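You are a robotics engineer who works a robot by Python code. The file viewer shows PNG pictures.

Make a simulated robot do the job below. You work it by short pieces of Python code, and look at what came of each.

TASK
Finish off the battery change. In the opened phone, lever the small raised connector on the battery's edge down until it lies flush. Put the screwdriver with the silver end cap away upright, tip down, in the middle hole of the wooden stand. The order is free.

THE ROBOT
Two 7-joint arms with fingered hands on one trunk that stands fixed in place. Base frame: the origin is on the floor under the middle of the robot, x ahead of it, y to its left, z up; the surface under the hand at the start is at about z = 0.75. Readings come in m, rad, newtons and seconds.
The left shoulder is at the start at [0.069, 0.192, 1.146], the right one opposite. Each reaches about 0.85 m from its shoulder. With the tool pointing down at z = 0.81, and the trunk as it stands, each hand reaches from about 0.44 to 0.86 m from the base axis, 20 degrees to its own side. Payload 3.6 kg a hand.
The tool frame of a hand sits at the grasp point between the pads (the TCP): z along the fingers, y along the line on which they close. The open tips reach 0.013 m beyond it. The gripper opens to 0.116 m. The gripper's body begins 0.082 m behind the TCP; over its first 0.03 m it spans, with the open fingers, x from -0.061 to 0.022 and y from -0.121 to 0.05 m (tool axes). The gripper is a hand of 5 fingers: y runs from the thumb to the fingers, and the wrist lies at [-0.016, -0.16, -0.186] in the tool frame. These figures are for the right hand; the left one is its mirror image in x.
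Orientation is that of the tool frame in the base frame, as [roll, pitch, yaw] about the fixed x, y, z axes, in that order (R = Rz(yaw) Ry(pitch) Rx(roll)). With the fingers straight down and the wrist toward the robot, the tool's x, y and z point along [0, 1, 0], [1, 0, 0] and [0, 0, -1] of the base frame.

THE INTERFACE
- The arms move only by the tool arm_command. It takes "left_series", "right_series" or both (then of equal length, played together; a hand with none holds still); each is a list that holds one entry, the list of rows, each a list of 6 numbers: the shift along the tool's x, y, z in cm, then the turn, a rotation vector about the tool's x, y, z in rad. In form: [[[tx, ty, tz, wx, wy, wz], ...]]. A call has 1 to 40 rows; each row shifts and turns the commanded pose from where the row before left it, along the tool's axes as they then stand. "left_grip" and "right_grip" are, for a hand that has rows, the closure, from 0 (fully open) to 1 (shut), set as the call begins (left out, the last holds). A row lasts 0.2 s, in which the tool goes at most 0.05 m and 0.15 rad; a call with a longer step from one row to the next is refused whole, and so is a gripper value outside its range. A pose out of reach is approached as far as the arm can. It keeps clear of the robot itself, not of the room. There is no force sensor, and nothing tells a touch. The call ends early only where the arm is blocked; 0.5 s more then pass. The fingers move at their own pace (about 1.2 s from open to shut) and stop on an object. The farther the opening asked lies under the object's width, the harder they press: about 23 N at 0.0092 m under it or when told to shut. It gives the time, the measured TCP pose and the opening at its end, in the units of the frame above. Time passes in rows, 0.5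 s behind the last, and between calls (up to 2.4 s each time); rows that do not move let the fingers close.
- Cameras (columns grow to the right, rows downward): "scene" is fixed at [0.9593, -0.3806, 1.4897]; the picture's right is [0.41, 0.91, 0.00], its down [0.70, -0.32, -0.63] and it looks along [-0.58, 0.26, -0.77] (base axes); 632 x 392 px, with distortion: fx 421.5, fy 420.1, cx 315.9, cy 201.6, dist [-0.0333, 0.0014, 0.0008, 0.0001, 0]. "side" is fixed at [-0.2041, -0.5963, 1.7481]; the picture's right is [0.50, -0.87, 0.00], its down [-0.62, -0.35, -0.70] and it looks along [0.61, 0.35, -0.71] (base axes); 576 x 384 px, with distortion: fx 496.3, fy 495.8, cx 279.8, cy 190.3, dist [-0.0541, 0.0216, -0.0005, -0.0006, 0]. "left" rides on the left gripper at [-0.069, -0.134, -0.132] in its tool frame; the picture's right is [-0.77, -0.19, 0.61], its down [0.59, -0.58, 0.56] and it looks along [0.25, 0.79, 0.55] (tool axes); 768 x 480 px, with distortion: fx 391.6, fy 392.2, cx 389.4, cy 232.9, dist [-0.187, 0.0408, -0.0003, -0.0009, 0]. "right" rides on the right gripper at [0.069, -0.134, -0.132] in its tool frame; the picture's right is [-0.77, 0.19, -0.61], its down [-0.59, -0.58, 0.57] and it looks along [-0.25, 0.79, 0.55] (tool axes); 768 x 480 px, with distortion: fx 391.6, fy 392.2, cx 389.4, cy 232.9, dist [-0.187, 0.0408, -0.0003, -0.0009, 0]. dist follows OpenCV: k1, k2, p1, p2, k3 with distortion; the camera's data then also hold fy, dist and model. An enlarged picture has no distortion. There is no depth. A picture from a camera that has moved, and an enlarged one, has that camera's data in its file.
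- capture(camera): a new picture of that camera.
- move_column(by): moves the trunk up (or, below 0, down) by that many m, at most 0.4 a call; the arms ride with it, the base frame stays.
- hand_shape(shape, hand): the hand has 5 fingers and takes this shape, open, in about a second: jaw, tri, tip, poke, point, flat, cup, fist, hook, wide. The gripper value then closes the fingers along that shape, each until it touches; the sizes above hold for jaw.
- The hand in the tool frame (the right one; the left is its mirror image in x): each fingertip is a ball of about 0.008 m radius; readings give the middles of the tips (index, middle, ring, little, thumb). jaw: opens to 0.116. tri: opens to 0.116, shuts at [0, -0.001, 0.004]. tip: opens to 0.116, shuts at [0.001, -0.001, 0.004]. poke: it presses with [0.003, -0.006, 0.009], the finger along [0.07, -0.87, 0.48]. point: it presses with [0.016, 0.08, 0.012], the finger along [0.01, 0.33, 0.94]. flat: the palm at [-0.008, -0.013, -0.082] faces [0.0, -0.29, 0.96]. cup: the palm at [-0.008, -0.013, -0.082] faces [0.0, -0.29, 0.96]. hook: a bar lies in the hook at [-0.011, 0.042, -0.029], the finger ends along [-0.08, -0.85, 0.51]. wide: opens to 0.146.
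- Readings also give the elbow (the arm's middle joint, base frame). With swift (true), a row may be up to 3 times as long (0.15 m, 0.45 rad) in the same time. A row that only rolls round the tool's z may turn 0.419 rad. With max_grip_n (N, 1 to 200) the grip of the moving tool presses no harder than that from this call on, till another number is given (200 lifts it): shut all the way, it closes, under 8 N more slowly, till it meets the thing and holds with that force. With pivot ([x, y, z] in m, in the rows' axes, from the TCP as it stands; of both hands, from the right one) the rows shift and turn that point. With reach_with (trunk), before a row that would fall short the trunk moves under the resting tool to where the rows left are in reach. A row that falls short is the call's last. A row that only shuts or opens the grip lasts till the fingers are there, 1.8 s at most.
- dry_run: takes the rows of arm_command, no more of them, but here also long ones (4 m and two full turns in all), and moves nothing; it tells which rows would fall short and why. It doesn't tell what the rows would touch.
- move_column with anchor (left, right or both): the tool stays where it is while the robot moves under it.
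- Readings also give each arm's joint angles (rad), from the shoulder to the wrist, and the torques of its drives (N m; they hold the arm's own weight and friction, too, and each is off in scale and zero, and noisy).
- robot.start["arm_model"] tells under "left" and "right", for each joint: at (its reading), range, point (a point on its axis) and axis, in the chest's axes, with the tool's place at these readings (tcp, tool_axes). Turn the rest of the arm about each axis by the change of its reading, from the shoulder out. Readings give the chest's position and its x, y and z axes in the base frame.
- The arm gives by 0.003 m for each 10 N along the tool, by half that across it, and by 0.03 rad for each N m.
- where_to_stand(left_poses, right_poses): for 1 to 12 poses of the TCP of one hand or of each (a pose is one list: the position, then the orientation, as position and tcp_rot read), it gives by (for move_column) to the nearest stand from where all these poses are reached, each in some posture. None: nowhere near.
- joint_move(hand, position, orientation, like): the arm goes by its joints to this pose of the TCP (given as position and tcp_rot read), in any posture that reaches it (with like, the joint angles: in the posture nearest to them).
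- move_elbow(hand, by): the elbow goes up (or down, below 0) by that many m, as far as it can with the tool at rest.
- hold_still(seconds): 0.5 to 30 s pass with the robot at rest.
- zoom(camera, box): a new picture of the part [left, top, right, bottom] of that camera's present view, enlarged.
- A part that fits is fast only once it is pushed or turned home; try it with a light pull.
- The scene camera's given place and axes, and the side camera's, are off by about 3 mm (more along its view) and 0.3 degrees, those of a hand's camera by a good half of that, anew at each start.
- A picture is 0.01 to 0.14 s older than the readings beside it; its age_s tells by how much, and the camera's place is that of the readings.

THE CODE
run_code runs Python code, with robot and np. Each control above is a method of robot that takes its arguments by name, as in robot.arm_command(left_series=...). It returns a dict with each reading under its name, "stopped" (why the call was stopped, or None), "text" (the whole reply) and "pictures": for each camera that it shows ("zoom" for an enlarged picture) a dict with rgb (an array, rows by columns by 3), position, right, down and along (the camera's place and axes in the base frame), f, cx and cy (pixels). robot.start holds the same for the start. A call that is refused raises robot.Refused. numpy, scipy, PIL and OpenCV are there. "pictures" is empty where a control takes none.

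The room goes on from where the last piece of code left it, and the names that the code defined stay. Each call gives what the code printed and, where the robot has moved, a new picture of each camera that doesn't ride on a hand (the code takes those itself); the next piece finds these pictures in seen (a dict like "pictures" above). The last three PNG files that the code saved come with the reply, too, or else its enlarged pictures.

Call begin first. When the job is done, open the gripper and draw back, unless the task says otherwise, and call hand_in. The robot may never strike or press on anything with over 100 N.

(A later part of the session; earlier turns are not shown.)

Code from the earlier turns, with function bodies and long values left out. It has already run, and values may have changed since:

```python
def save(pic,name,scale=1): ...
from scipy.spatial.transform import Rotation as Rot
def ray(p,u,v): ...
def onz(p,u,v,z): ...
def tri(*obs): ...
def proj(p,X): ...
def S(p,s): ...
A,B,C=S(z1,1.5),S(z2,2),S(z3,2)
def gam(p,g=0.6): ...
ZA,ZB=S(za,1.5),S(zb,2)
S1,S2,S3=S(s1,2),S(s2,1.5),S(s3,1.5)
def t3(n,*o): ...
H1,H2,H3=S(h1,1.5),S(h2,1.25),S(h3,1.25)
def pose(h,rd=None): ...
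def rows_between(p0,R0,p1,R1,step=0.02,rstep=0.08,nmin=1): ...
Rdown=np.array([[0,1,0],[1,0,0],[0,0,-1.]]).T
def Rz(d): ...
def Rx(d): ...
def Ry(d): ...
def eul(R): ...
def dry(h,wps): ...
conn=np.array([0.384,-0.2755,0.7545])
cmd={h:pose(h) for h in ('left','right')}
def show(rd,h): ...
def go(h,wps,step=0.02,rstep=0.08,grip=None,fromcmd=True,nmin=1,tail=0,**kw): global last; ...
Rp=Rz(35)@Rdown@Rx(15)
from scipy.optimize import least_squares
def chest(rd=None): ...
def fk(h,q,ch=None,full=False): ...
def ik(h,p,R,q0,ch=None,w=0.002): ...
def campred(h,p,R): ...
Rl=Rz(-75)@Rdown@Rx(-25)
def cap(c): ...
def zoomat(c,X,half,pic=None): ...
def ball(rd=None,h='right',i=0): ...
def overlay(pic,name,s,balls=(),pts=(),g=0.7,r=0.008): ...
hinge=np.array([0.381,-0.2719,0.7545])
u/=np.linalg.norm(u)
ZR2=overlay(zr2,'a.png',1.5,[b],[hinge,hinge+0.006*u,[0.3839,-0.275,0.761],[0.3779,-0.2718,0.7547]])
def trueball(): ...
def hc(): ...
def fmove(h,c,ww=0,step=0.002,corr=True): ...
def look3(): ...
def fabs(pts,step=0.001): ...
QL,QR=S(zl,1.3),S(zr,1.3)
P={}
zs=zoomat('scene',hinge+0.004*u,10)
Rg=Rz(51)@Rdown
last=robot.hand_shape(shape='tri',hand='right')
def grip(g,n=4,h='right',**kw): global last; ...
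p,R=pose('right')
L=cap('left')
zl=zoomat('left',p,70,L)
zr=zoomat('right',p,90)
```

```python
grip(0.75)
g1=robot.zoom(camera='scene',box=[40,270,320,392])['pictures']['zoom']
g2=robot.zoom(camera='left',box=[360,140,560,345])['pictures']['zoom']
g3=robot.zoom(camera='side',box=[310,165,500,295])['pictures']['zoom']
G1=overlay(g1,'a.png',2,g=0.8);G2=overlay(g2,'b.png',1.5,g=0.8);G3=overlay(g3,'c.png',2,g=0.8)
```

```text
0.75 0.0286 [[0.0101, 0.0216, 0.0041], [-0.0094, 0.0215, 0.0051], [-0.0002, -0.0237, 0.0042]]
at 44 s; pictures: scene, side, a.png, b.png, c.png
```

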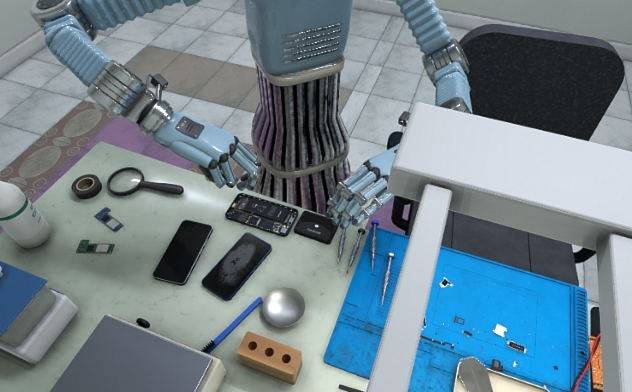

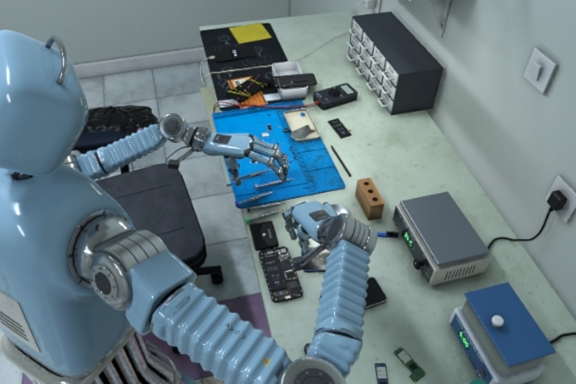

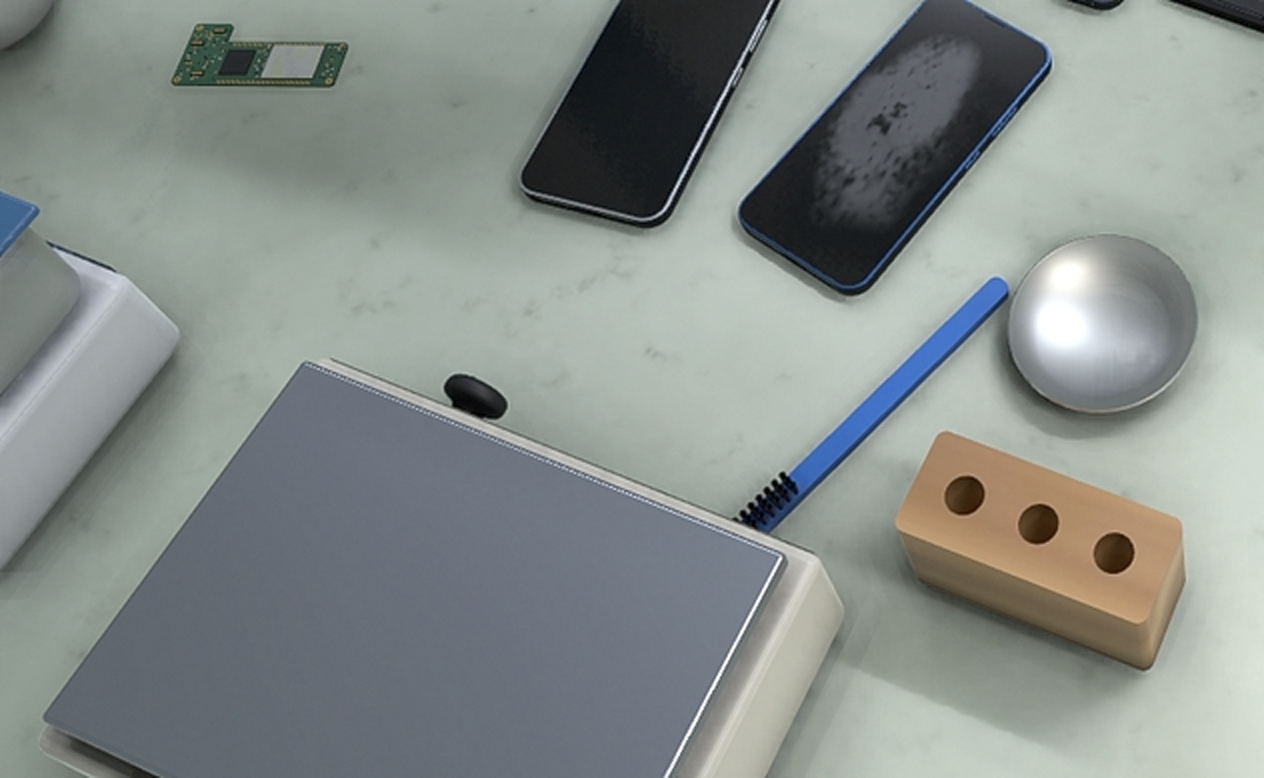

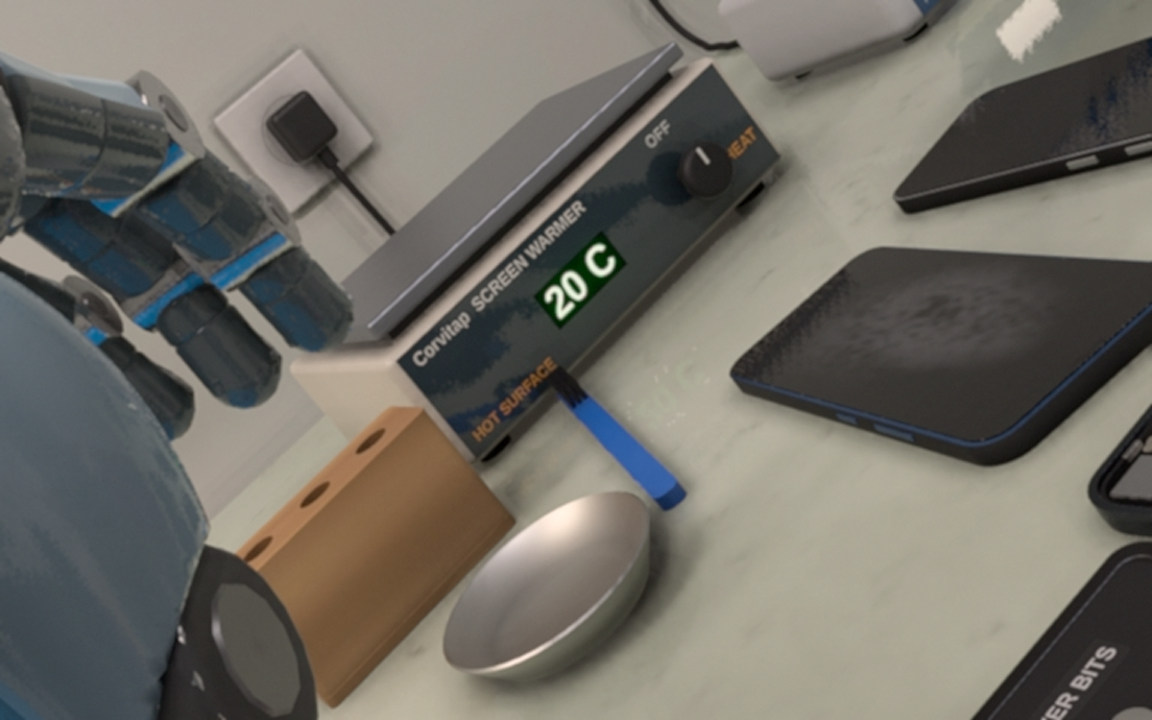

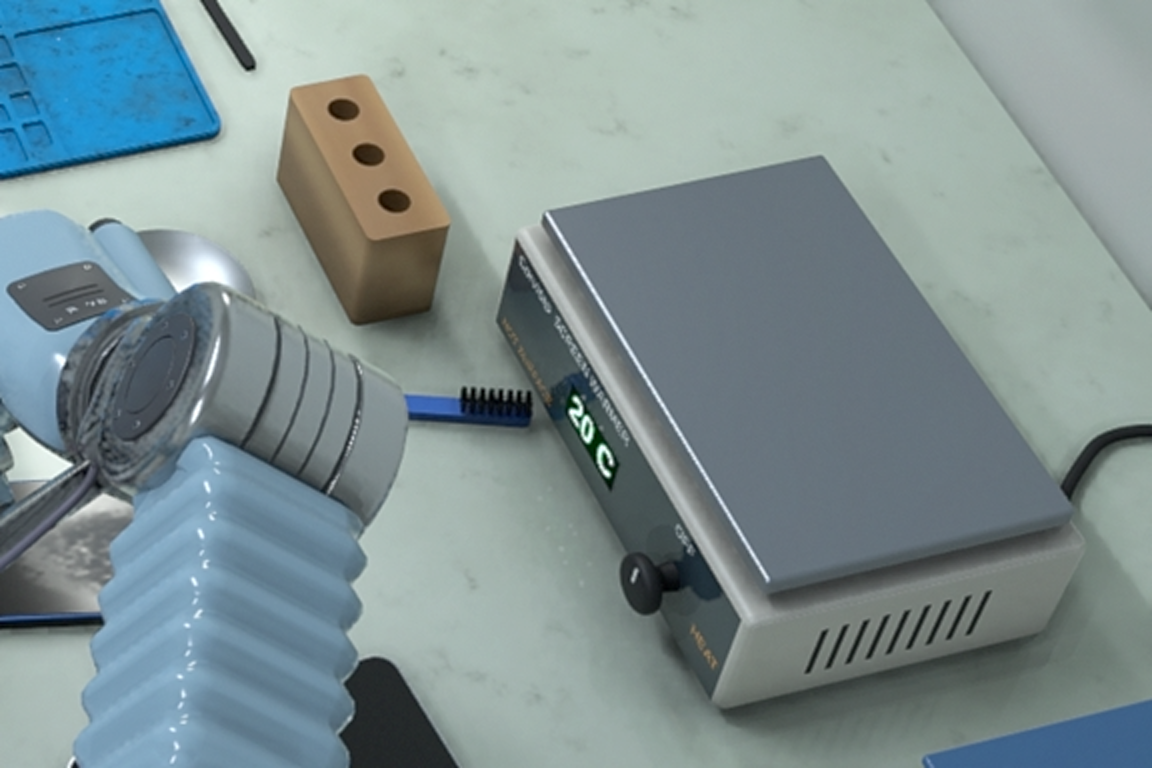

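```python
print('hp corner near',tri((G1,781,556),(G2,369,327)))
print('hp corner far',tri((G1,306,363),(G2,675,44)))
print('hp body',tri((G1,820,558),(G2,394,346)))
print('knob',tri((G1,476,392),(G2,707,170)))
print('dish',tri((G1,1102,323),(G2,547,583)))
print('hole',tri((G1,1038,523),(G2,315,494)),tri((G1,1038,523),(G3,368,154)))
def Rplace(psi):
    z=np.array([np.cos(np.radians(psi)),np.sin(np.radians(psi)),0]);x=np.array([0,0,1.]);return np.c_[x,np.cross(z,x),z]
rng=np.random.default_rng(0)
c0=chest()
for psi in (-20,0,15,30,45,60,90):
    R=Rplace(psi);p=np.array([0.708,-0.348,0.85])
    q,e,mg=ik('right',p,R,last['right_joint angles'])
    pts=fk('right',q,full=True)[2]
    print(psi,round(e,4),round(mg,2),q,'elbow',pts[3],'wrist',pts[5])
    print('   ',robot.where_to_stand(right_poses=[[*p,*eul(R)]])['text'][:150].replace('\n',' | '))
q,e,mg=ik('right',np.array([0.63,-0.07,0.766]),Rg,last['right_joint angles']);print(q,e,mg)
print(dry('right',[([0.55,-0.2,0.88],Rg),([0.63,-0.07,0.82],Rg),([0.63,-0.07,0.766],Rg)])[:600])
```

```text
hp corner near (array([ 0.6905, -0.4356,  0.8327]), [0.94, 0.94])
hp corner far (array([ 0.5468, -0.5782,  0.8323]), [0.02, 0.02])
hp body (array([ 0.6872, -0.4267,  0.8196]), [3.71, 3.71])
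knob (array([ 0.5587, -0.5322,  0.7853]), [0.91, 0.91])
dish (array([ 0.6231, -0.2931,  0.762 ]), [1.08, 1.08])
hole (array([ 0.7079, -0.3489,  0.8091]), [0.97, 0.97]) (array([ 0.7102, -0.3481,  0.8185]), [1.79, 1.79])
-20 0.0009 0.27 [1.0364 0.0699 0.1147 0.3065 1.5374 1.3257 0.4042] elbow [ 0.3334 -0.1627  0.9714] wrist [ 0.5868 -0.1341  0.8344]
solution.py:74: UserWarning: Gimbal lock detected. Setting third angle to zero since it is not possible to uniquely determine all angles.
    by: -0.2
0 0.0001 0.45 [0.6103 0.0443 0.1721 1.0574 1.5172 0.8406 0.0694] elbow [ 0.2355 -0.1887  0.878 ] wrist [ 0.5216 -0.188   0.8338]
    by: -0.2
15 0.0001 0.49 [ 0.4782  0.0917  0.2214  1.2369  1.6208  0.4766 -0.0256] elbow [ 0.1998 -0.2122  0.8598] wrist [ 0.4865 -0.2416  0.8338]
    by: -0.1
30 0.0 0.51 [ 0.4422  0.1111  0.3874  1.2749  2.095   0.0477 -0.5266] elbow [ 0.1887 -0.2248  0.8561] wrist [ 0.4666 -0.3025  0.8337]
    by: -0.1
45 0.0 0.62 [ 0.408   0.3913  0.179   1.1726  2.2379 -0.1412 -0.3404] elbow [ 0.1833 -0.3044  0.8749] wrist [ 0.463  -0.3665  0.8337]
    by: -0.1
60 0.0 0.65 [ 0.5093  0.5011  0.2134  0.9115  2.2137 -0.5452 -0.2889] elbow [ 0.2129 -0.331   0.903 ] wrist [ 0.4761 -0.4293  0.8338]
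    by: -0.2
90 0.0473 0.16 [ 0.9     0.639   0.6203  0.1916  1.6707 -1.2736 -0.3983] elbow [ 0.2991 -0.3516  0.9999] wrist [ 0.5057 -0.501   0.8629]
    by: -0.3
[ 0.732   0.5289 -0.4127  1.3342  1.1138 -0.9624 -0.5586] 3.966757955649446e-05 0.9303257100623925
right hand would fall short: row 5 (row 5: the arm would meet the other arm; short by 0.037 m and 0.0 rad; the last pose is in reach with the trunk moved by -0.05 m; with reach_with the robot looks for a place from which the rows are in reach)
right fingertips at the last pose, as now bent (base frame): [[0.638, -0.046, 0.764], [0.653, -0.058, 0.763], [0.634, -0.106, 0.819], [0.642, -0.115, 0.828], [0.617, -0.087, 0.764]]
at 44 s; pictures: scene, side
```

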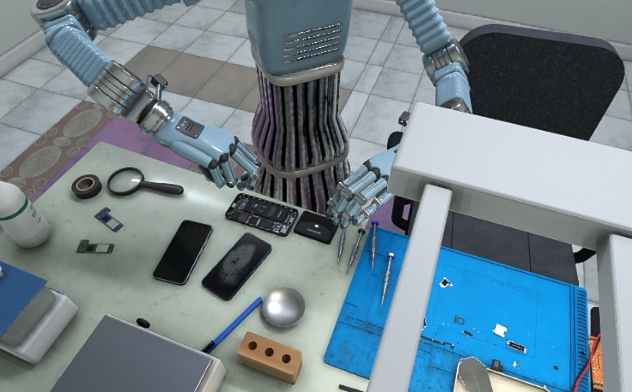

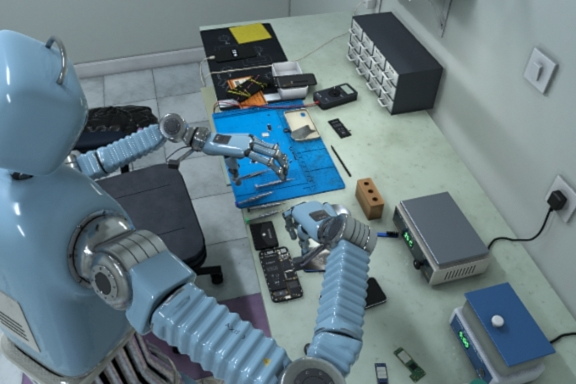

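```python
gp=np.array([0.635,-0.075,0.76])
for yaw in (0,-10,-20,-30):
  for tilt in (-15,-30):
    R=Rz(yaw)@Rdown@Rx(tilt)
    for az in (135,141,):
      for el in (25,32):
        d=0.36
        cp=gp+d*np.array([np.cos(np.radians(az))*np.cos(np.radians(el)),np.sin(np.radians(az))*np.cos(np.radians(el)),np.sin(np.radians(el))])
        p=cp-R@np.array([-0.069,-0.134,-0.132])
        uv=proj(campred('left',p,R),gp)
        if 470<uv[0]<730 and 40<uv[1]<440 and p[2]>0.83:
            q,e,mg=ik('left',p,R,last['left_joint angles'])
            print(yaw,tilt,az,el,p,uv,round(e,4),round(mg,2),q)
```

```text
-10 -15 135 32 [0.5922 0.1804 0.858 ] [722.9413 134.0271] 0.0 0.47 [ 0.3069  0.1682  0.1139  2.0442  0.2964 -1.1285 -0.0988]
-10 -15 141 32 [0.5708 0.1567 0.858 ] [682.1423 149.6225] 0.0 0.39 [ 0.2592  0.0824  0.081   2.1279  0.2188 -1.1607 -0.1104]
-20 -15 135 32 [0.5965 0.1498 0.858 ] [656.7932 160.5752] 0.0 0.53 [ 0.3402  0.2934  0.0368  1.9832  0.4921 -1.0819 -0.1353]
-20 -15 141 32 [0.5751 0.126  0.858 ] [620.7583 177.9252] 0.0 0.44 [ 0.2962  0.2104  0.0139  2.0701  0.4085 -1.1262 -0.133 ]
-20 -30 135 25 [0.599  0.1583 0.8648] [702.5614 196.629 ] 0.0 0.55 [ 0.2111  0.1685  0.1378  1.96    0.6862 -0.7732 -0.4599]
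-20 -30 135 32 [0.6138 0.1435 0.9035] [729.4908 247.6184] 0.0 0.52 [ 0.3061  0.1575  0.1353  1.9971  0.5838 -0.8741 -0.3506]
-20 -30 141 25 [0.5761 0.1329 0.8648] [663.5471 217.6011] 0.0 0.46 [ 0.1538  0.0705  0.1145  2.0508  0.6063 -0.8068 -0.4703]
-20 -30 141 32 [0.5924 0.1197 0.9035] [690.8308 265.9785] 0.0 0.43 [ 0.2574  0.0666  0.1094  2.0827  0.5057 -0.9092 -0.3581]
-30 -15 135 32 [0.5953 0.1188 0.858 ] [597.897  190.0844] 0.0 0.59 [ 0.3847  0.4155 -0.0567  1.9214  0.6931 -1.019  -0.1901]
-30 -15 141 32 [0.5739 0.0951 0.858 ] [565.2035 209.1644] 0.0 0.5 [ 0.3423  0.3327 -0.0672  2.0108  0.6004 -1.073  -0.1724]
-30 -30 135 25 [0.5964 0.1244 0.8648] [638.8237 231.728 ] 0.0 0.62 [ 0.2476  0.3341  0.0173  1.8979  0.8991 -0.7208 -0.4965]
-30 -30 135 32 [0.6113 0.1096 0.9035] [666.5554 278.5961] 0.0 0.58 [ 0.3403  0.3099  0.0296  1.9321  0.7968 -0.8213 -0.3819]
-30 -30 141 25 [0.5736 0.0991 0.8648] [603.2953 253.1929] 0.0 0.52 [ 0.1934  0.2337  0.011   1.9923  0.7954 -0.77   -0.4843]
-30 -30 141 32 [0.5899 0.0859 0.9035] [631.7904 298.0935] 0.0 0.49 [ 0.2948  0.2179  0.0183  2.021   0.7021 -0.8698 -0.3708]
at 44 s; pictures: none, as the robot has not moved
```

```python
Rl2=Rz(-22)@Rdown@Rx(-30);pl2=np.array([0.576,0.128,0.87])
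print(dry('left',[(cmd['left'][0]+[0,0.03,0.03],Rl),(pl2,Rl2)])[:300])
go('left',[(cmd['left'][0]+[0,0.03,0.03],Rl),(pl2,Rl2)])
t=dry('right',[([0.55,-0.2,0.88],Rg),([0.632,-0.072,0.835],Rg),([0.632,-0.072,0.766],Rg)]);print(t[:200])
if t.startswith('every'):
    go('right',[([0.55,-0.2,0.88],Rg),([0.632,-0.072,0.835],Rg)],tail=2)
    zl=zoomat('left',gp+[0,0,0.02],90);zr=zoomat('right',gp,110);zs=zoomat('scene',gp+[0.02,-0.015,0],50)
    bs=[ball(i=i) for i in (0,1,4)]
    ZL=overlay(zl,'a.png',1.5,bs,[gp]);ZR=overlay(zr,'b.png',1.5,bs,[gp]);ZS=overlay(zs,'c.png',2,bs,[gp])
```

```text
every row is in reach
left fingertips at the last pose, as now bent (base frame): [[0.629, 0.097, 0.899], [0.636, 0.114, 0.899], [0.64, 0.132, 0.903], [0.637, 0.151, 0.921], [0.525, 0.149, 0.833]]
left [0.5741 0.1291 0.8702] [2.616, 0.006, 1.19] w 0.1158 q [0.161, 0.377, -0.08, 2.053, 0.534, -0.654, -0.099] stopped None
  err mm [-1.9  1.1  0.2] rot [-0.0063  0.0004  0.0032]
every row is in reach
right fingertips at the last pose, as now bent (base frame): [[0.64, -0.048, 0.764], [0.655, -0.06, 0.763], [0.636, -0.108, 0.819], [0.644, -0.118, 0.828], [0.619, -0.089, 0.764]
right [ 0.6315 -0.0723  0.8348] [-3.133, 0.0, 2.464] w 0.0286 q [0.887, 0.749, -0.632, 1.463, 1.271, -0.913, -0.339] stopped None
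  err mm [-0.5 -0.3 -0.2] rot [-0.0067  0.0054  0.0031]
at 51 s; pictures: scene, side, a.png, b.png, c.png
```

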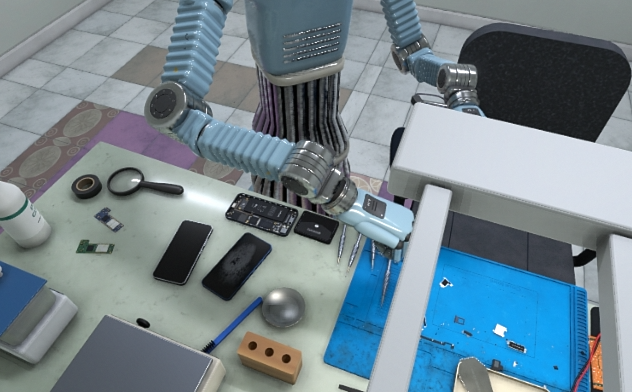

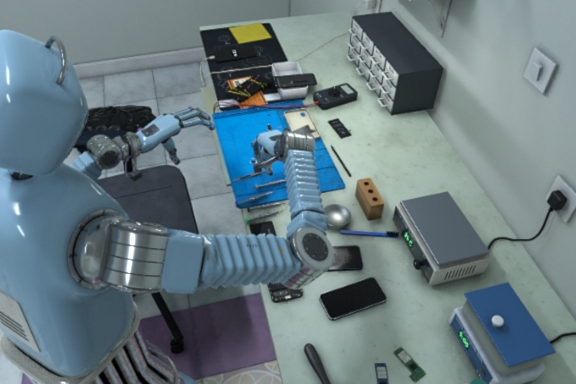

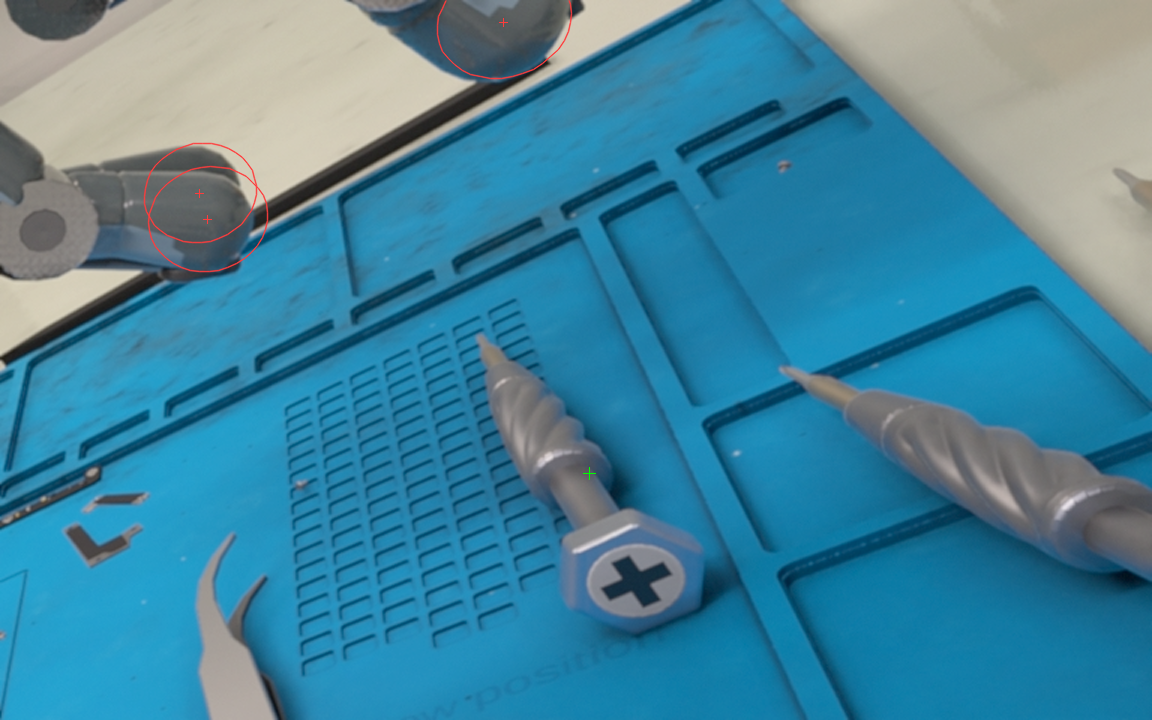

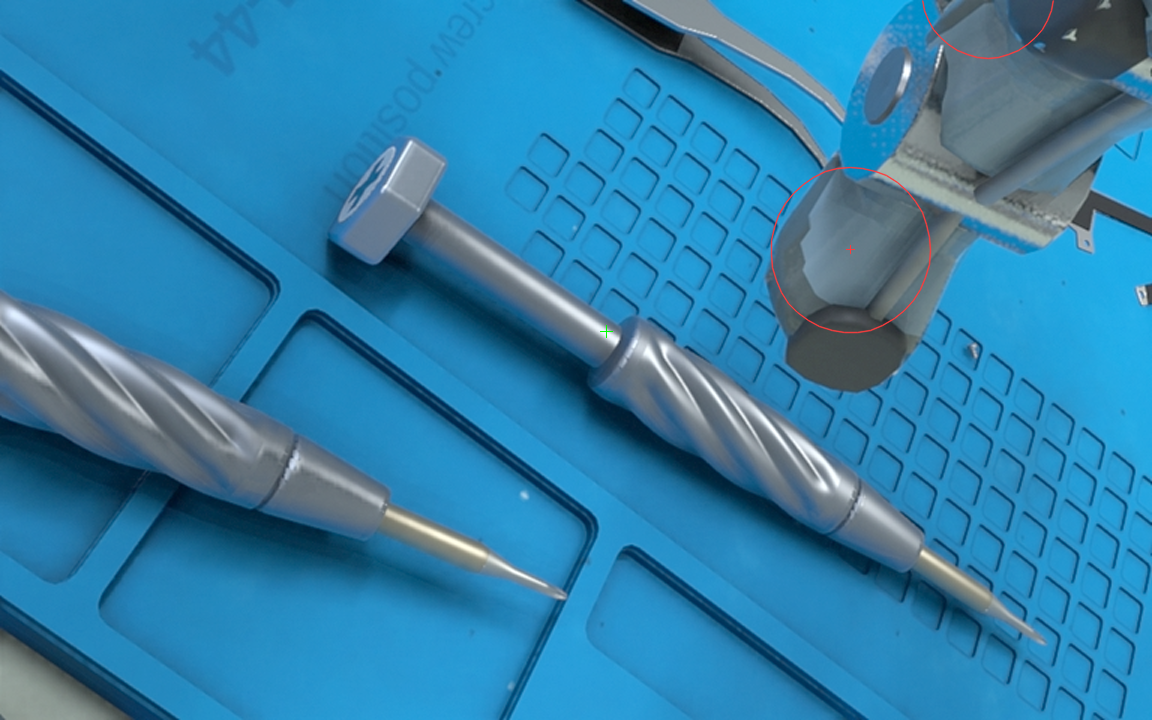

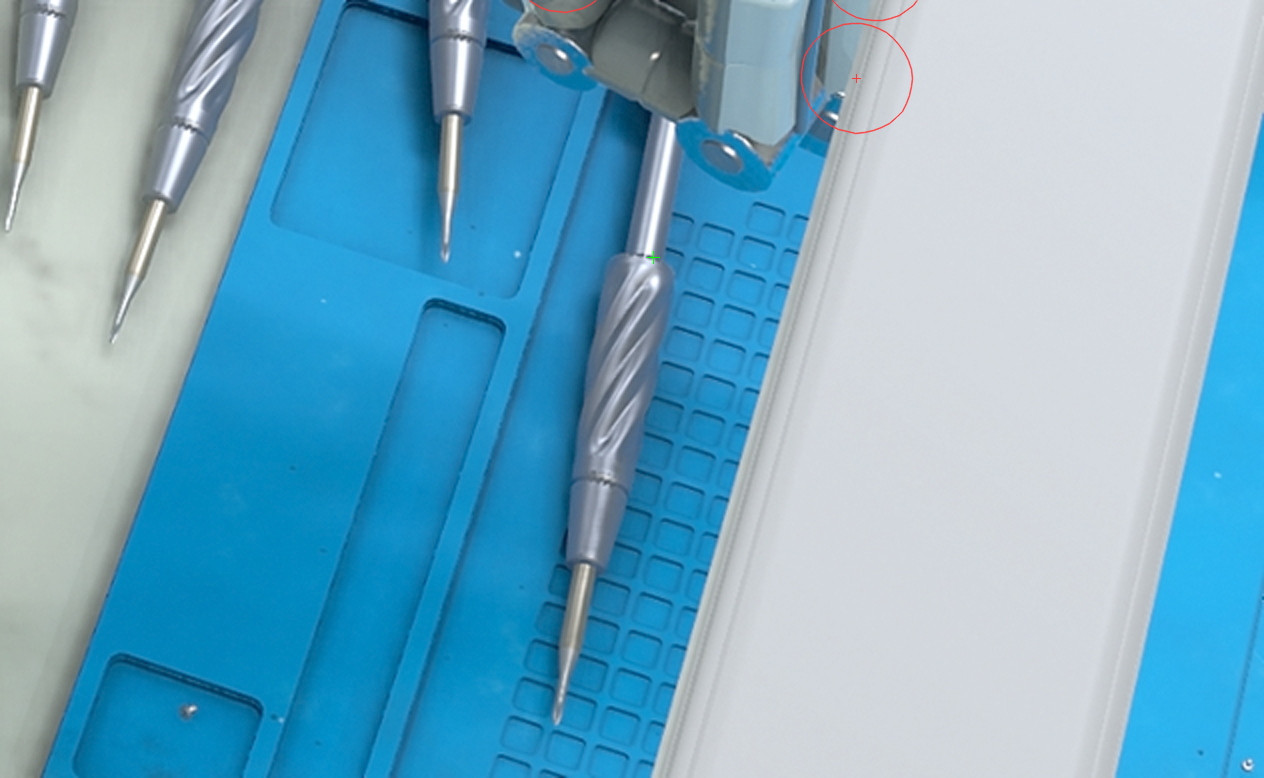

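```python
tipP=t3('tip',(ZL,479,335),(ZR,1046,642),(ZS,556,724))
capC=tri((ZL,636,582),(ZR,367,186));print('cap',capC)
sb=tri((ZR,915,556),(ZS,585,562));print('shaftbase',sb)
t3('speck',(ZL,737,453),(ZR,524,495),(ZS,517,255))
t3('gridcorner',(ZL,434,641),(ZR,507,188)) 
t3('screw3',(ZL,302,485),(ZR,973,350))
t3('bluetip',(ZL,780,369),(ZR,567,598),(ZS,445,262))
print('tw',tri((ZL,266,576),(ZR,828,172)))
ax=tipP-capC[0];Lsd=np.linalg.norm(ax);ax/=Lsd;print(ax,Lsd,np.degrees(np.arctan2(ax[1],ax[0])))
def onaxis(p,u_,v_,A,d):
    o,r=ray(p,u_,v_);M=np.c_[d,-r];s,t=np.linalg.lstsq(M,o-A,rcond=None)[0];return round(s*1000,1),round(np.linalg.norm(A+s*d-o-t*r)*1000,1)
for n,uv in [('cap under',(420,222)),('shoulder',(618,355)),('neck top',(520,255)),('neck bot',(495,298)),('grip top',(745,385)),('grip bot',(692,452)),('ring',(848,510)),('shaftbase',(915,556))]:
    print(n,onaxis(ZR,*uv,capC[0],ax))
for n,uv in [('shoulder',(643,256)),('gripL',(589,370)),('gripR',(660,380)),('neckL',(636,200)),('neckR',(673,200)),('ring',(600,490))]:
    print('scene',n,onaxis(ZS,*uv,capC[0],ax))
```

```text
tip [ 0.6976 -0.1271  0.7561] [2.37, 1.29, 1.41] [array([ 0.7007, -0.1277,  0.7541]), array([ 0.6975, -0.1262,  0.7563]), array([ 0.6965, -0.1281,  0.7568])]
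cap (array([ 0.6078, -0.0504,  0.7587]), [1.52, 1.52])
shaftbase (array([ 0.6761, -0.1119,  0.7589]), [0.64, 0.64])
speck [ 0.6234 -0.0907  0.7521] [2.29, 1.08, 1.36] [array([ 0.6248, -0.0906,  0.7509]), array([ 0.6236, -0.0902,  0.7525]), array([ 0.6224, -0.0916,  0.7524])]
gridcorner [ 0.6394 -0.0452  0.7481] [6.09, 6.09] [array([ 0.6394, -0.0452,  0.7481])]
screw3 [ 0.7093 -0.0843  0.7512] [1.32, 1.32] [array([ 0.7093, -0.0843,  0.7512])]
bluetip [ 0.6225 -0.1043  0.7578] [2.37, 1.33, 1.32] [array([ 0.6243, -0.1045,  0.7563]), array([ 0.6226, -0.1036,  0.7583]), array([ 0.6214, -0.1052,  0.7584])]
tw (array([ 0.688 , -0.0535,  0.7541]), [0.81, 0.81])
[ 0.7606 -0.6489 -0.0222] 0.11814129281986357 -40.46953040283947
cap under (np.float64(8.0), np.float64(1.5))
shoulder (np.float64(40.6), np.float64(1.4))
neck top (np.float64(21.6), np.float64(2.1))
neck bot (np.float64(22.1), np.float64(4.1))
grip top (np.float64(58.4), np.float64(4.6))
grip bot (np.float64(57.0), np.float64(6.3))
ring (np.float64(81.4), np.float64(1.3))
shaftbase (np.float64(93.9), np.float64(1.4))
scene shoulder (np.float64(35.7), np.float64(2.5))
scene gripL (np.float64(57.9), np.float64(7.1))
scene gripR (np.float64(56.7), np.float64(3.9))
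scene neckL (np.float64(25.9), np.float64(5.4))
scene neckR (np.float64(24.4), np.float64(0.3))
scene ring (np.float64(77.8), np.float64(1.8))
at 51 s; pictures: none, as the robot has not moved
```

```python
OBS={
'plus':[('right',ZA,343,430),('scene',ZB,597,349),('left',QL,628,316),('right',QR,424,281),('right',ZR2,341,396)],
'minus':[('right',ZA,324,360),('scene',ZB,647,360),('left',QL,602,355),('right',QR,438,216),('right',ZR2,353,339)],
'screw':[('right',ZA,977,406),('scene',ZB,462,625),('left',QL,177,391)],
'TL':[('right',A,367,68),('scene',B,1130,368)],'BL':[('right',A,437,631),('scene',B,305,125)],'BR':[('right',A,771,613),('scene',B,124,382)],
'tip':[('scene',S1,589,719),('left',S2,663,58),('right',S3,1004,476),('left',ZL,479,335),('right',ZR,1046,642)],
'cap':[('left',S2,549,446),('right',S3,484,300),('left',ZL,636,582),('right',ZR,367,186)],
'speck':[('scene',S1,554,303),('left',S2,679,321),('left',ZL,737,453),('right',ZR,524,495)],
'screw2':[('scene',S1,261,709),('right',S3,1104,626),('left',ZL,784,166)],
'screw3':[('left',S2,523,145),('right',S3,882,370),('left',ZL,302,485),('right',ZR,973,350)],
'bluetip':[('scene',S1,490,309),('left',S2,722,278),('right',S3,742,460),('left',ZL,780,369),('right',ZR,567,598)],
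'holeR':[('scene',H1,316,191),('left',H2,572,187),('right',H3,579,314),('left',G2,370,441)],
'holeM':[('scene',H1,468,250),('left',H2,409,241),('right',H3,531,220),('left',G2,315,494)],
'holeL':[('scene',H1,623,309),('left',H2,263,290),('right',H3,486,130),('left',G2,258,549)],
'tw1':[('left',S2,440,219),('right',S3,756,269),('left',ZL,233,534)],
'hpfar':[('scene',G1,306,363),('left',G2,675,44)],
}
CAMS=['scene','left','right']
def corr(p,d,extra=None):
    q=dict(p);Rc=np.c_[p['right'],p['down'],p['along']]
    q['position']=p['position']+Rc@d[:3]
    R2=Rc@Rot.from_rotvec(d[3:]+(0 if extra is None else extra)).as_matrix()
    q['right'],q['down'],q['along']=R2.T
    return q
def BA():
    names=list(OBS);X0=np.array([tri(*[o[1:] for o in OBS[n]])[0] for n in names])
    keys=sorted({(o[0],)+tuple(np.round(o[1]['position'],3)) for n in names for o in OBS[n] if o[0]!='scene'})
    def f(x):
        d=x[:18].reshape(3,6);e=x[18:18+3*len(keys)].reshape(-1,3);X=x[18+3*len(keys):].reshape(-1,3);r=[]
        for n,Xi in zip(names,X):
            for c,p,u_,v_ in OBS[n]:
                ex=None if c=='scene' else e[keys.index((c,)+tuple(np.round(p['position'],3)))]
                r+=list((proj(corr(p,d[CAMS.index(c)],ex),Xi)-[u_,v_])/2.5)
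        sg=np.array([[.003,.003,.005,.004,.004,.004],[.0015,.0015,.0025,.0025,.0025,.0025],[.0015,.0015,.0025,.0025,.0025,.0025]])
        return np.r_[r,(d/sg).ravel(),e.ravel()/0.001]
    s=least_squares(f,np.r_[np.zeros(18+3*len(keys)),X0.ravel()],x_scale=1e-3,loss='soft_l1')
    return dict(zip(CAMS,s.x[:18].reshape(3,6))),dict(zip(names,s.x[18+3*len(keys):].reshape(-1,3))),s
D,XP,s=BA()
for c in D: print(c,D[c]*1000)
for n in XP: print(n,XP[n]*1000)
print(np.sqrt(np.mean(s.fun**2)),np.abs(s.fun).max())
```

```text
scene [ 0.4915 -1.9938  3.0407  1.3583  1.4399 -0.8163]
left [ 3.0393 -1.1007  0.9067 -0.93    0.3544 -0.8931]
right [-2.561  -2.1476  2.1286 -1.0145 -0.9967  0.4344]
plus [ 376.9193 -269.1932  756.7194]
minus [ 379.4392 -266.2524  756.7065]
screw [ 396.5219 -286.3969  755.9016]
TL [ 418.5487 -182.6904  756.2867]
BL [ 323.5372 -279.1701  756.569 ]
BR [ 359.8681 -318.7615  756.4324]
tip [ 693.5331 -124.4806  757.3362]
cap [603.2398 -49.1652 761.8753]
speck [619.8405 -88.4198 754.005 ]
screw2 [ 668.103  -173.2804  755.1156]
screw3 [701.8496 -82.2583 754.5163]
bluetip [ 618.9646 -101.902   759.5896]
holeR [ 683.3073 -367.1449  808.3655]
holeM [ 704.4326 -346.0585  808.3817]
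holeL [ 725.466  -324.9142  808.4334]
tw1 [684.971  -54.5209 764.9679]
hpfar [ 544.277  -574.339   832.1624]
0.812679612013401 6.319599327331494
at 51 s; pictures: none, as the robot has not moved
```

```python
def C(c,p): return corr(p,D[c])
cZL,cZR,cZS=C('left',ZL),C('right',ZR),C('scene',ZS)
capP,tipP=XP['cap'],XP['tip'];ax=(tipP-capP)/np.linalg.norm(tipP-capP)
ah=np.array([ax[0],ax[1],0]);ah/=np.linalg.norm(ah);nh=np.array([-ah[1],ah[0],0])
def sl(X): return np.round([(X-capP)@ah*1000,(X-capP)@nh*1000,X[2]*1000],1)
print('pocket corner1',sl(tri((cZL,703,420),(cZR,596,518))[0]),tri((cZL,703,420),(cZR,596,518))[1])
print('pocket corner2',sl(tri((cZL,779,572),(cZR,312,310))[0]))
print('pocket corner3',sl(tri((cZL,695,406),(cZR,630,545))[0]))
for uv in [(600,270),(660,410),(720,545),(770,670)]: print('near edge',sl(onz(cZL,*uv,0.756)))
for uv in [(590,150),(570,225),(520,370),(470,520)]: print('near edge scene',sl(onz(cZS,*uv,0.756)))
for n,uv in [('cap under',(420,222)),('shoulder',(618,355)),('neck top',(520,255)),('neck bot',(495,298)),('grip top',(745,385)),('grip bot',(692,452)),('ring',(848,510)),('shaftbase',(915,556))]:
    print(n,onaxis(cZR,*uv,capP,ax))
for n,uv in [('shoulder',(643,256)),('gripL',(589,370)),('gripR',(660,380)),('neckL',(636,200)),('neckR',(673,200)),('ring',(600,490))]:
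    print('scene',n,onaxis(cZS,*uv,capP,ax))
print('bluetip',sl(XP['bluetip']))
Rg=Rz(50.2)@Rdown
G=capP+ax*0.051
go('right',[([G[0],G[1],0.79],Rg)],step=0.01,grip=0.8,tail=2)
def looks(X,hl=50,hr=90,hs=30,g=0.8,pts=()):
    bs=[ball(i=i) for i in (0,1,4)]
    a=overlay(C('left',zoomat('left',X,hl)),'a.png',1.5,bs,pts,g=g)
    b=overlay(C('right',zoomat('right',X,hr)),'b.png',1.5,bs,pts,g=g)
    c=overlay(C('scene',zoomat('scene',X,hs)),'c.png',1.5,bs,pts,g=g)
    return a,b,c
V=looks(G+[0,0,0.012],60,pts=[capP,tipP,G])
```

```text
pocket corner1 [ 47.3 -18.4 756.5] [0.63, 0.63]
pocket corner2 [  3.4 -13.6 753.5]
pocket corner3 [ 53.  -18.9 756.4]
near edge [123.6 -21.1 756. ]
near edge [ 58.8 -14.5 756. ]
near edge [ 11.8  -9.9 756. ]
near edge [-22.  -6. 756.]
near edge scene [ 17.1 -11.7 756. ]
near edge scene [ 31.7 -12.5 756. ]
near edge scene [ 59.6 -15.7 756. ]
near edge scene [ 87.3 -18.6 756. ]
cap under (np.float64(8.4), np.float64(0.7))
shoulder (np.float64(40.4), np.float64(0.7))
neck top (np.float64(21.7), np.float64(2.7))
neck bot (np.float64(22.2), np.float64(3.3))
grip top (np.float64(57.9), np.float64(5.2))
grip bot (np.float64(56.5), np.float64(5.5))
ring (np.float64(80.6), np.float64(0.6))
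shaftbase (np.float64(93.0), np.float64(0.7))
scene shoulder (np.float64(36.9), np.float64(0.5))
scene gripL (np.float64(58.8), np.float64(5.3))
scene gripR (np.float64(57.8), np.float64(5.6))
scene neckL (np.float64(27.3), np.float64(3.2))
scene neckR (np.float64(25.9), np.float64(2.5))
scene ring (np.float64(78.6), np.float64(0.2))
bluetip [ 45.9 -30.4 759.6]
right [ 0.6427 -0.0827  0.7896] [-3.138, 0.009, 2.447] w 0.0225 q [0.855, 0.695, -0.641, 1.33, 1.286, -0.838, -0.464] stopped None
  err mm [ 0.3252 -0.8915 -0.4   ] rot [-0.0085 -0.0046  0.    ]
at 53 s; pictures: scene, side, a.png, b.png, c.png
```

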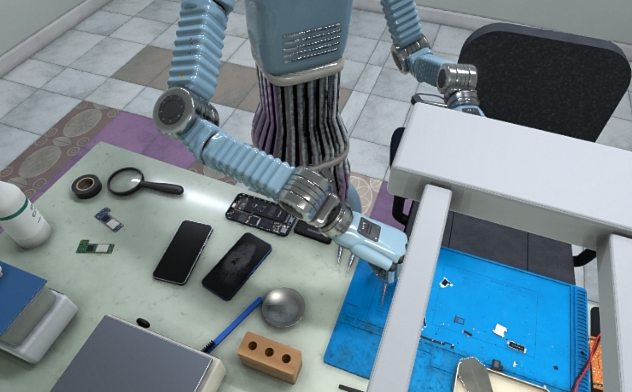

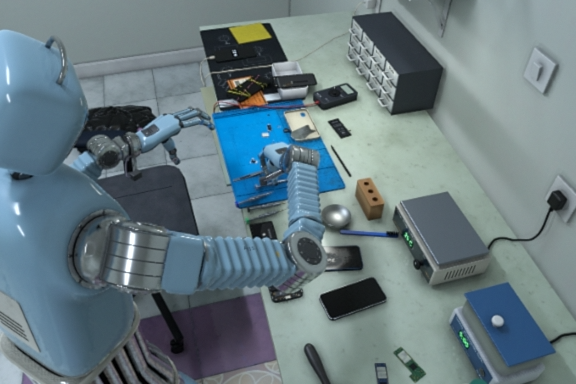

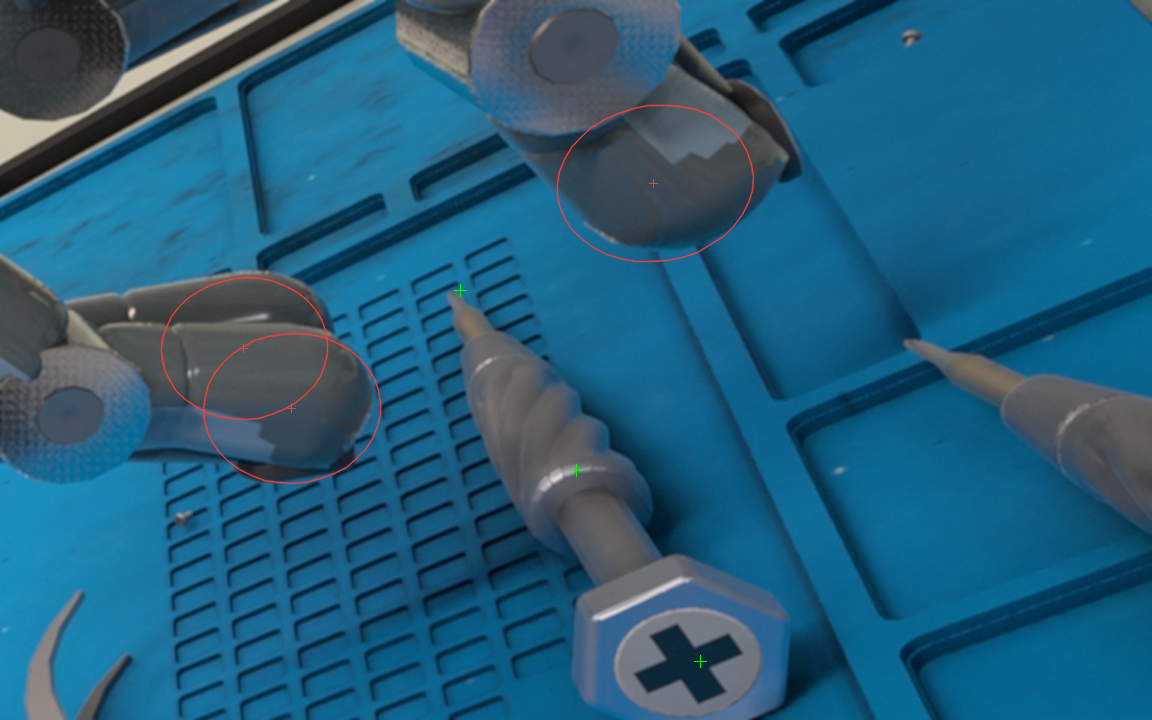

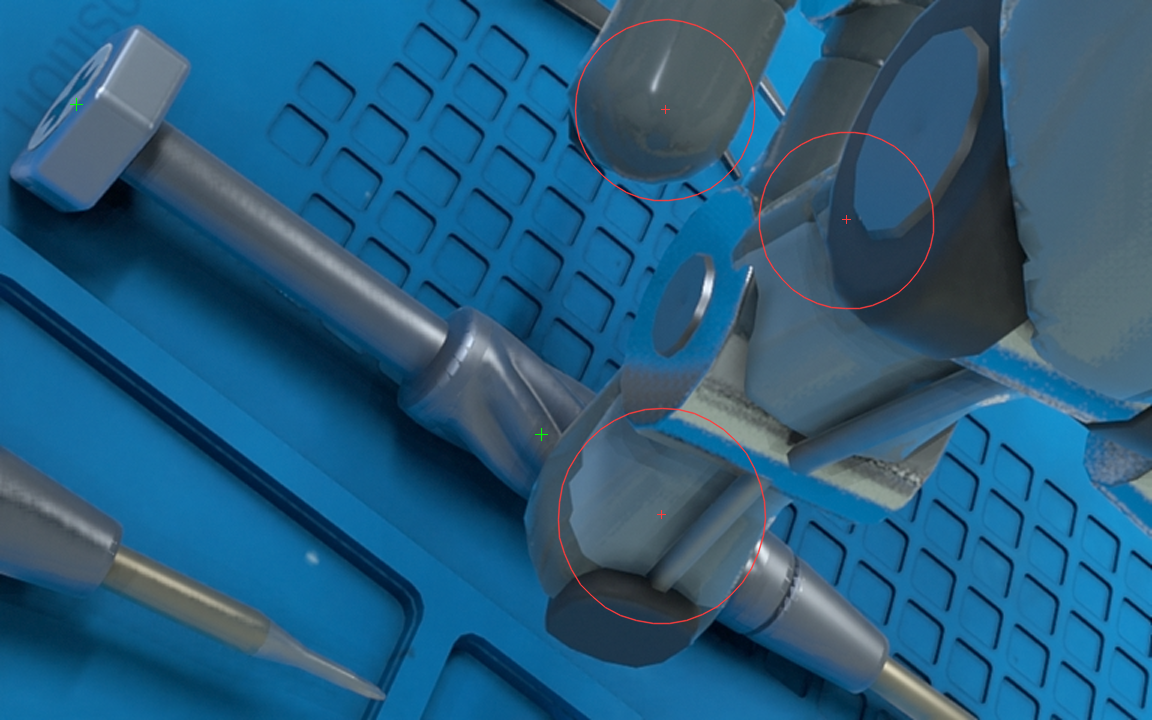

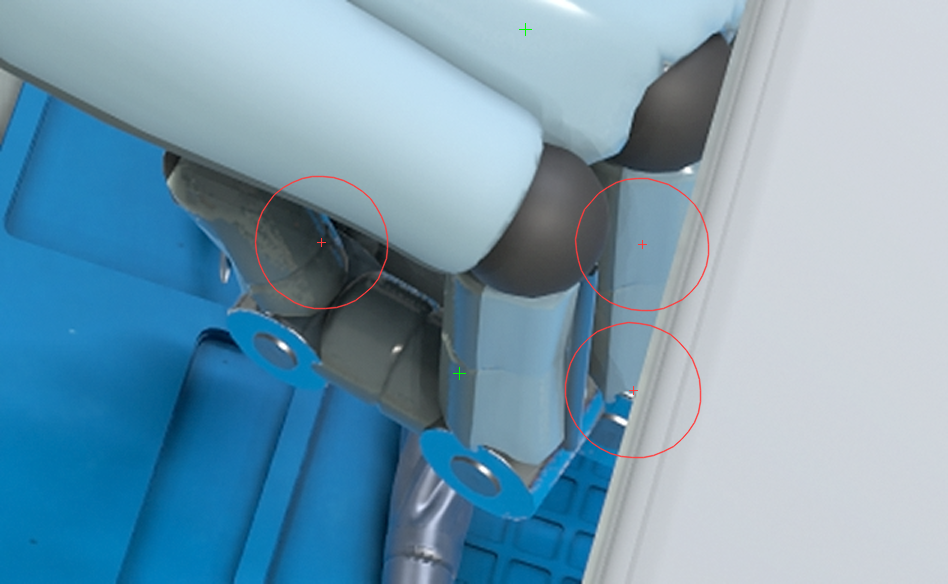

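```python
Rg2=Rg@Rx(3.5)
G=capP+ax*0.052
gxy=G+nh*0.0008
go('right',[([gxy[0],gxy[1],0.779],Rg2)],step=0.004,grip=0.84,tail=3)
print(last['right_joint torques'])
go('right',[([gxy[0],gxy[1],0.770],Rg2)],step=0.002,tail=2)
print(last['right_joint torques'],[sl(ball(i=i)) for i in (0,1,4)])
V=looks(G+[0,0,0.004],45,70,pts=[G])
```

```text
right [ 0.643  -0.082   0.7782] [-3.079, 0.0, 2.447] w 0.0169 q [0.892, 0.67, -0.668, 1.274, 1.272, -0.878, -0.454] stopped None
  err mm [-0.6546 -0.1658 -0.8   ] rot [-0.0012  0.001   0.    ]
[15.78, 5.21, 7.02, 3.76, 0.38, 1.03, 0.03]
right [ 0.6425 -0.0822  0.7704] [-3.079, 0.0, 2.447] w 0.0168 q [0.881, 0.66, -0.672, 1.258, 1.271, -0.862, -0.468] stopped None
  err mm [-1.1546 -0.3658  0.4   ] rot [-0.0012  0.001   0.    ]
[15.23, 5.98, 6.98, 3.92, 0.44, 0.99, 0.01] [array([ 42.2,  15.8, 765.2]), array([ 60.8,  16.5, 765.1]), array([ 51.2, -17.9, 767.9])]
at 56 s; pictures: scene, side, a.png, b.png, c.png
```

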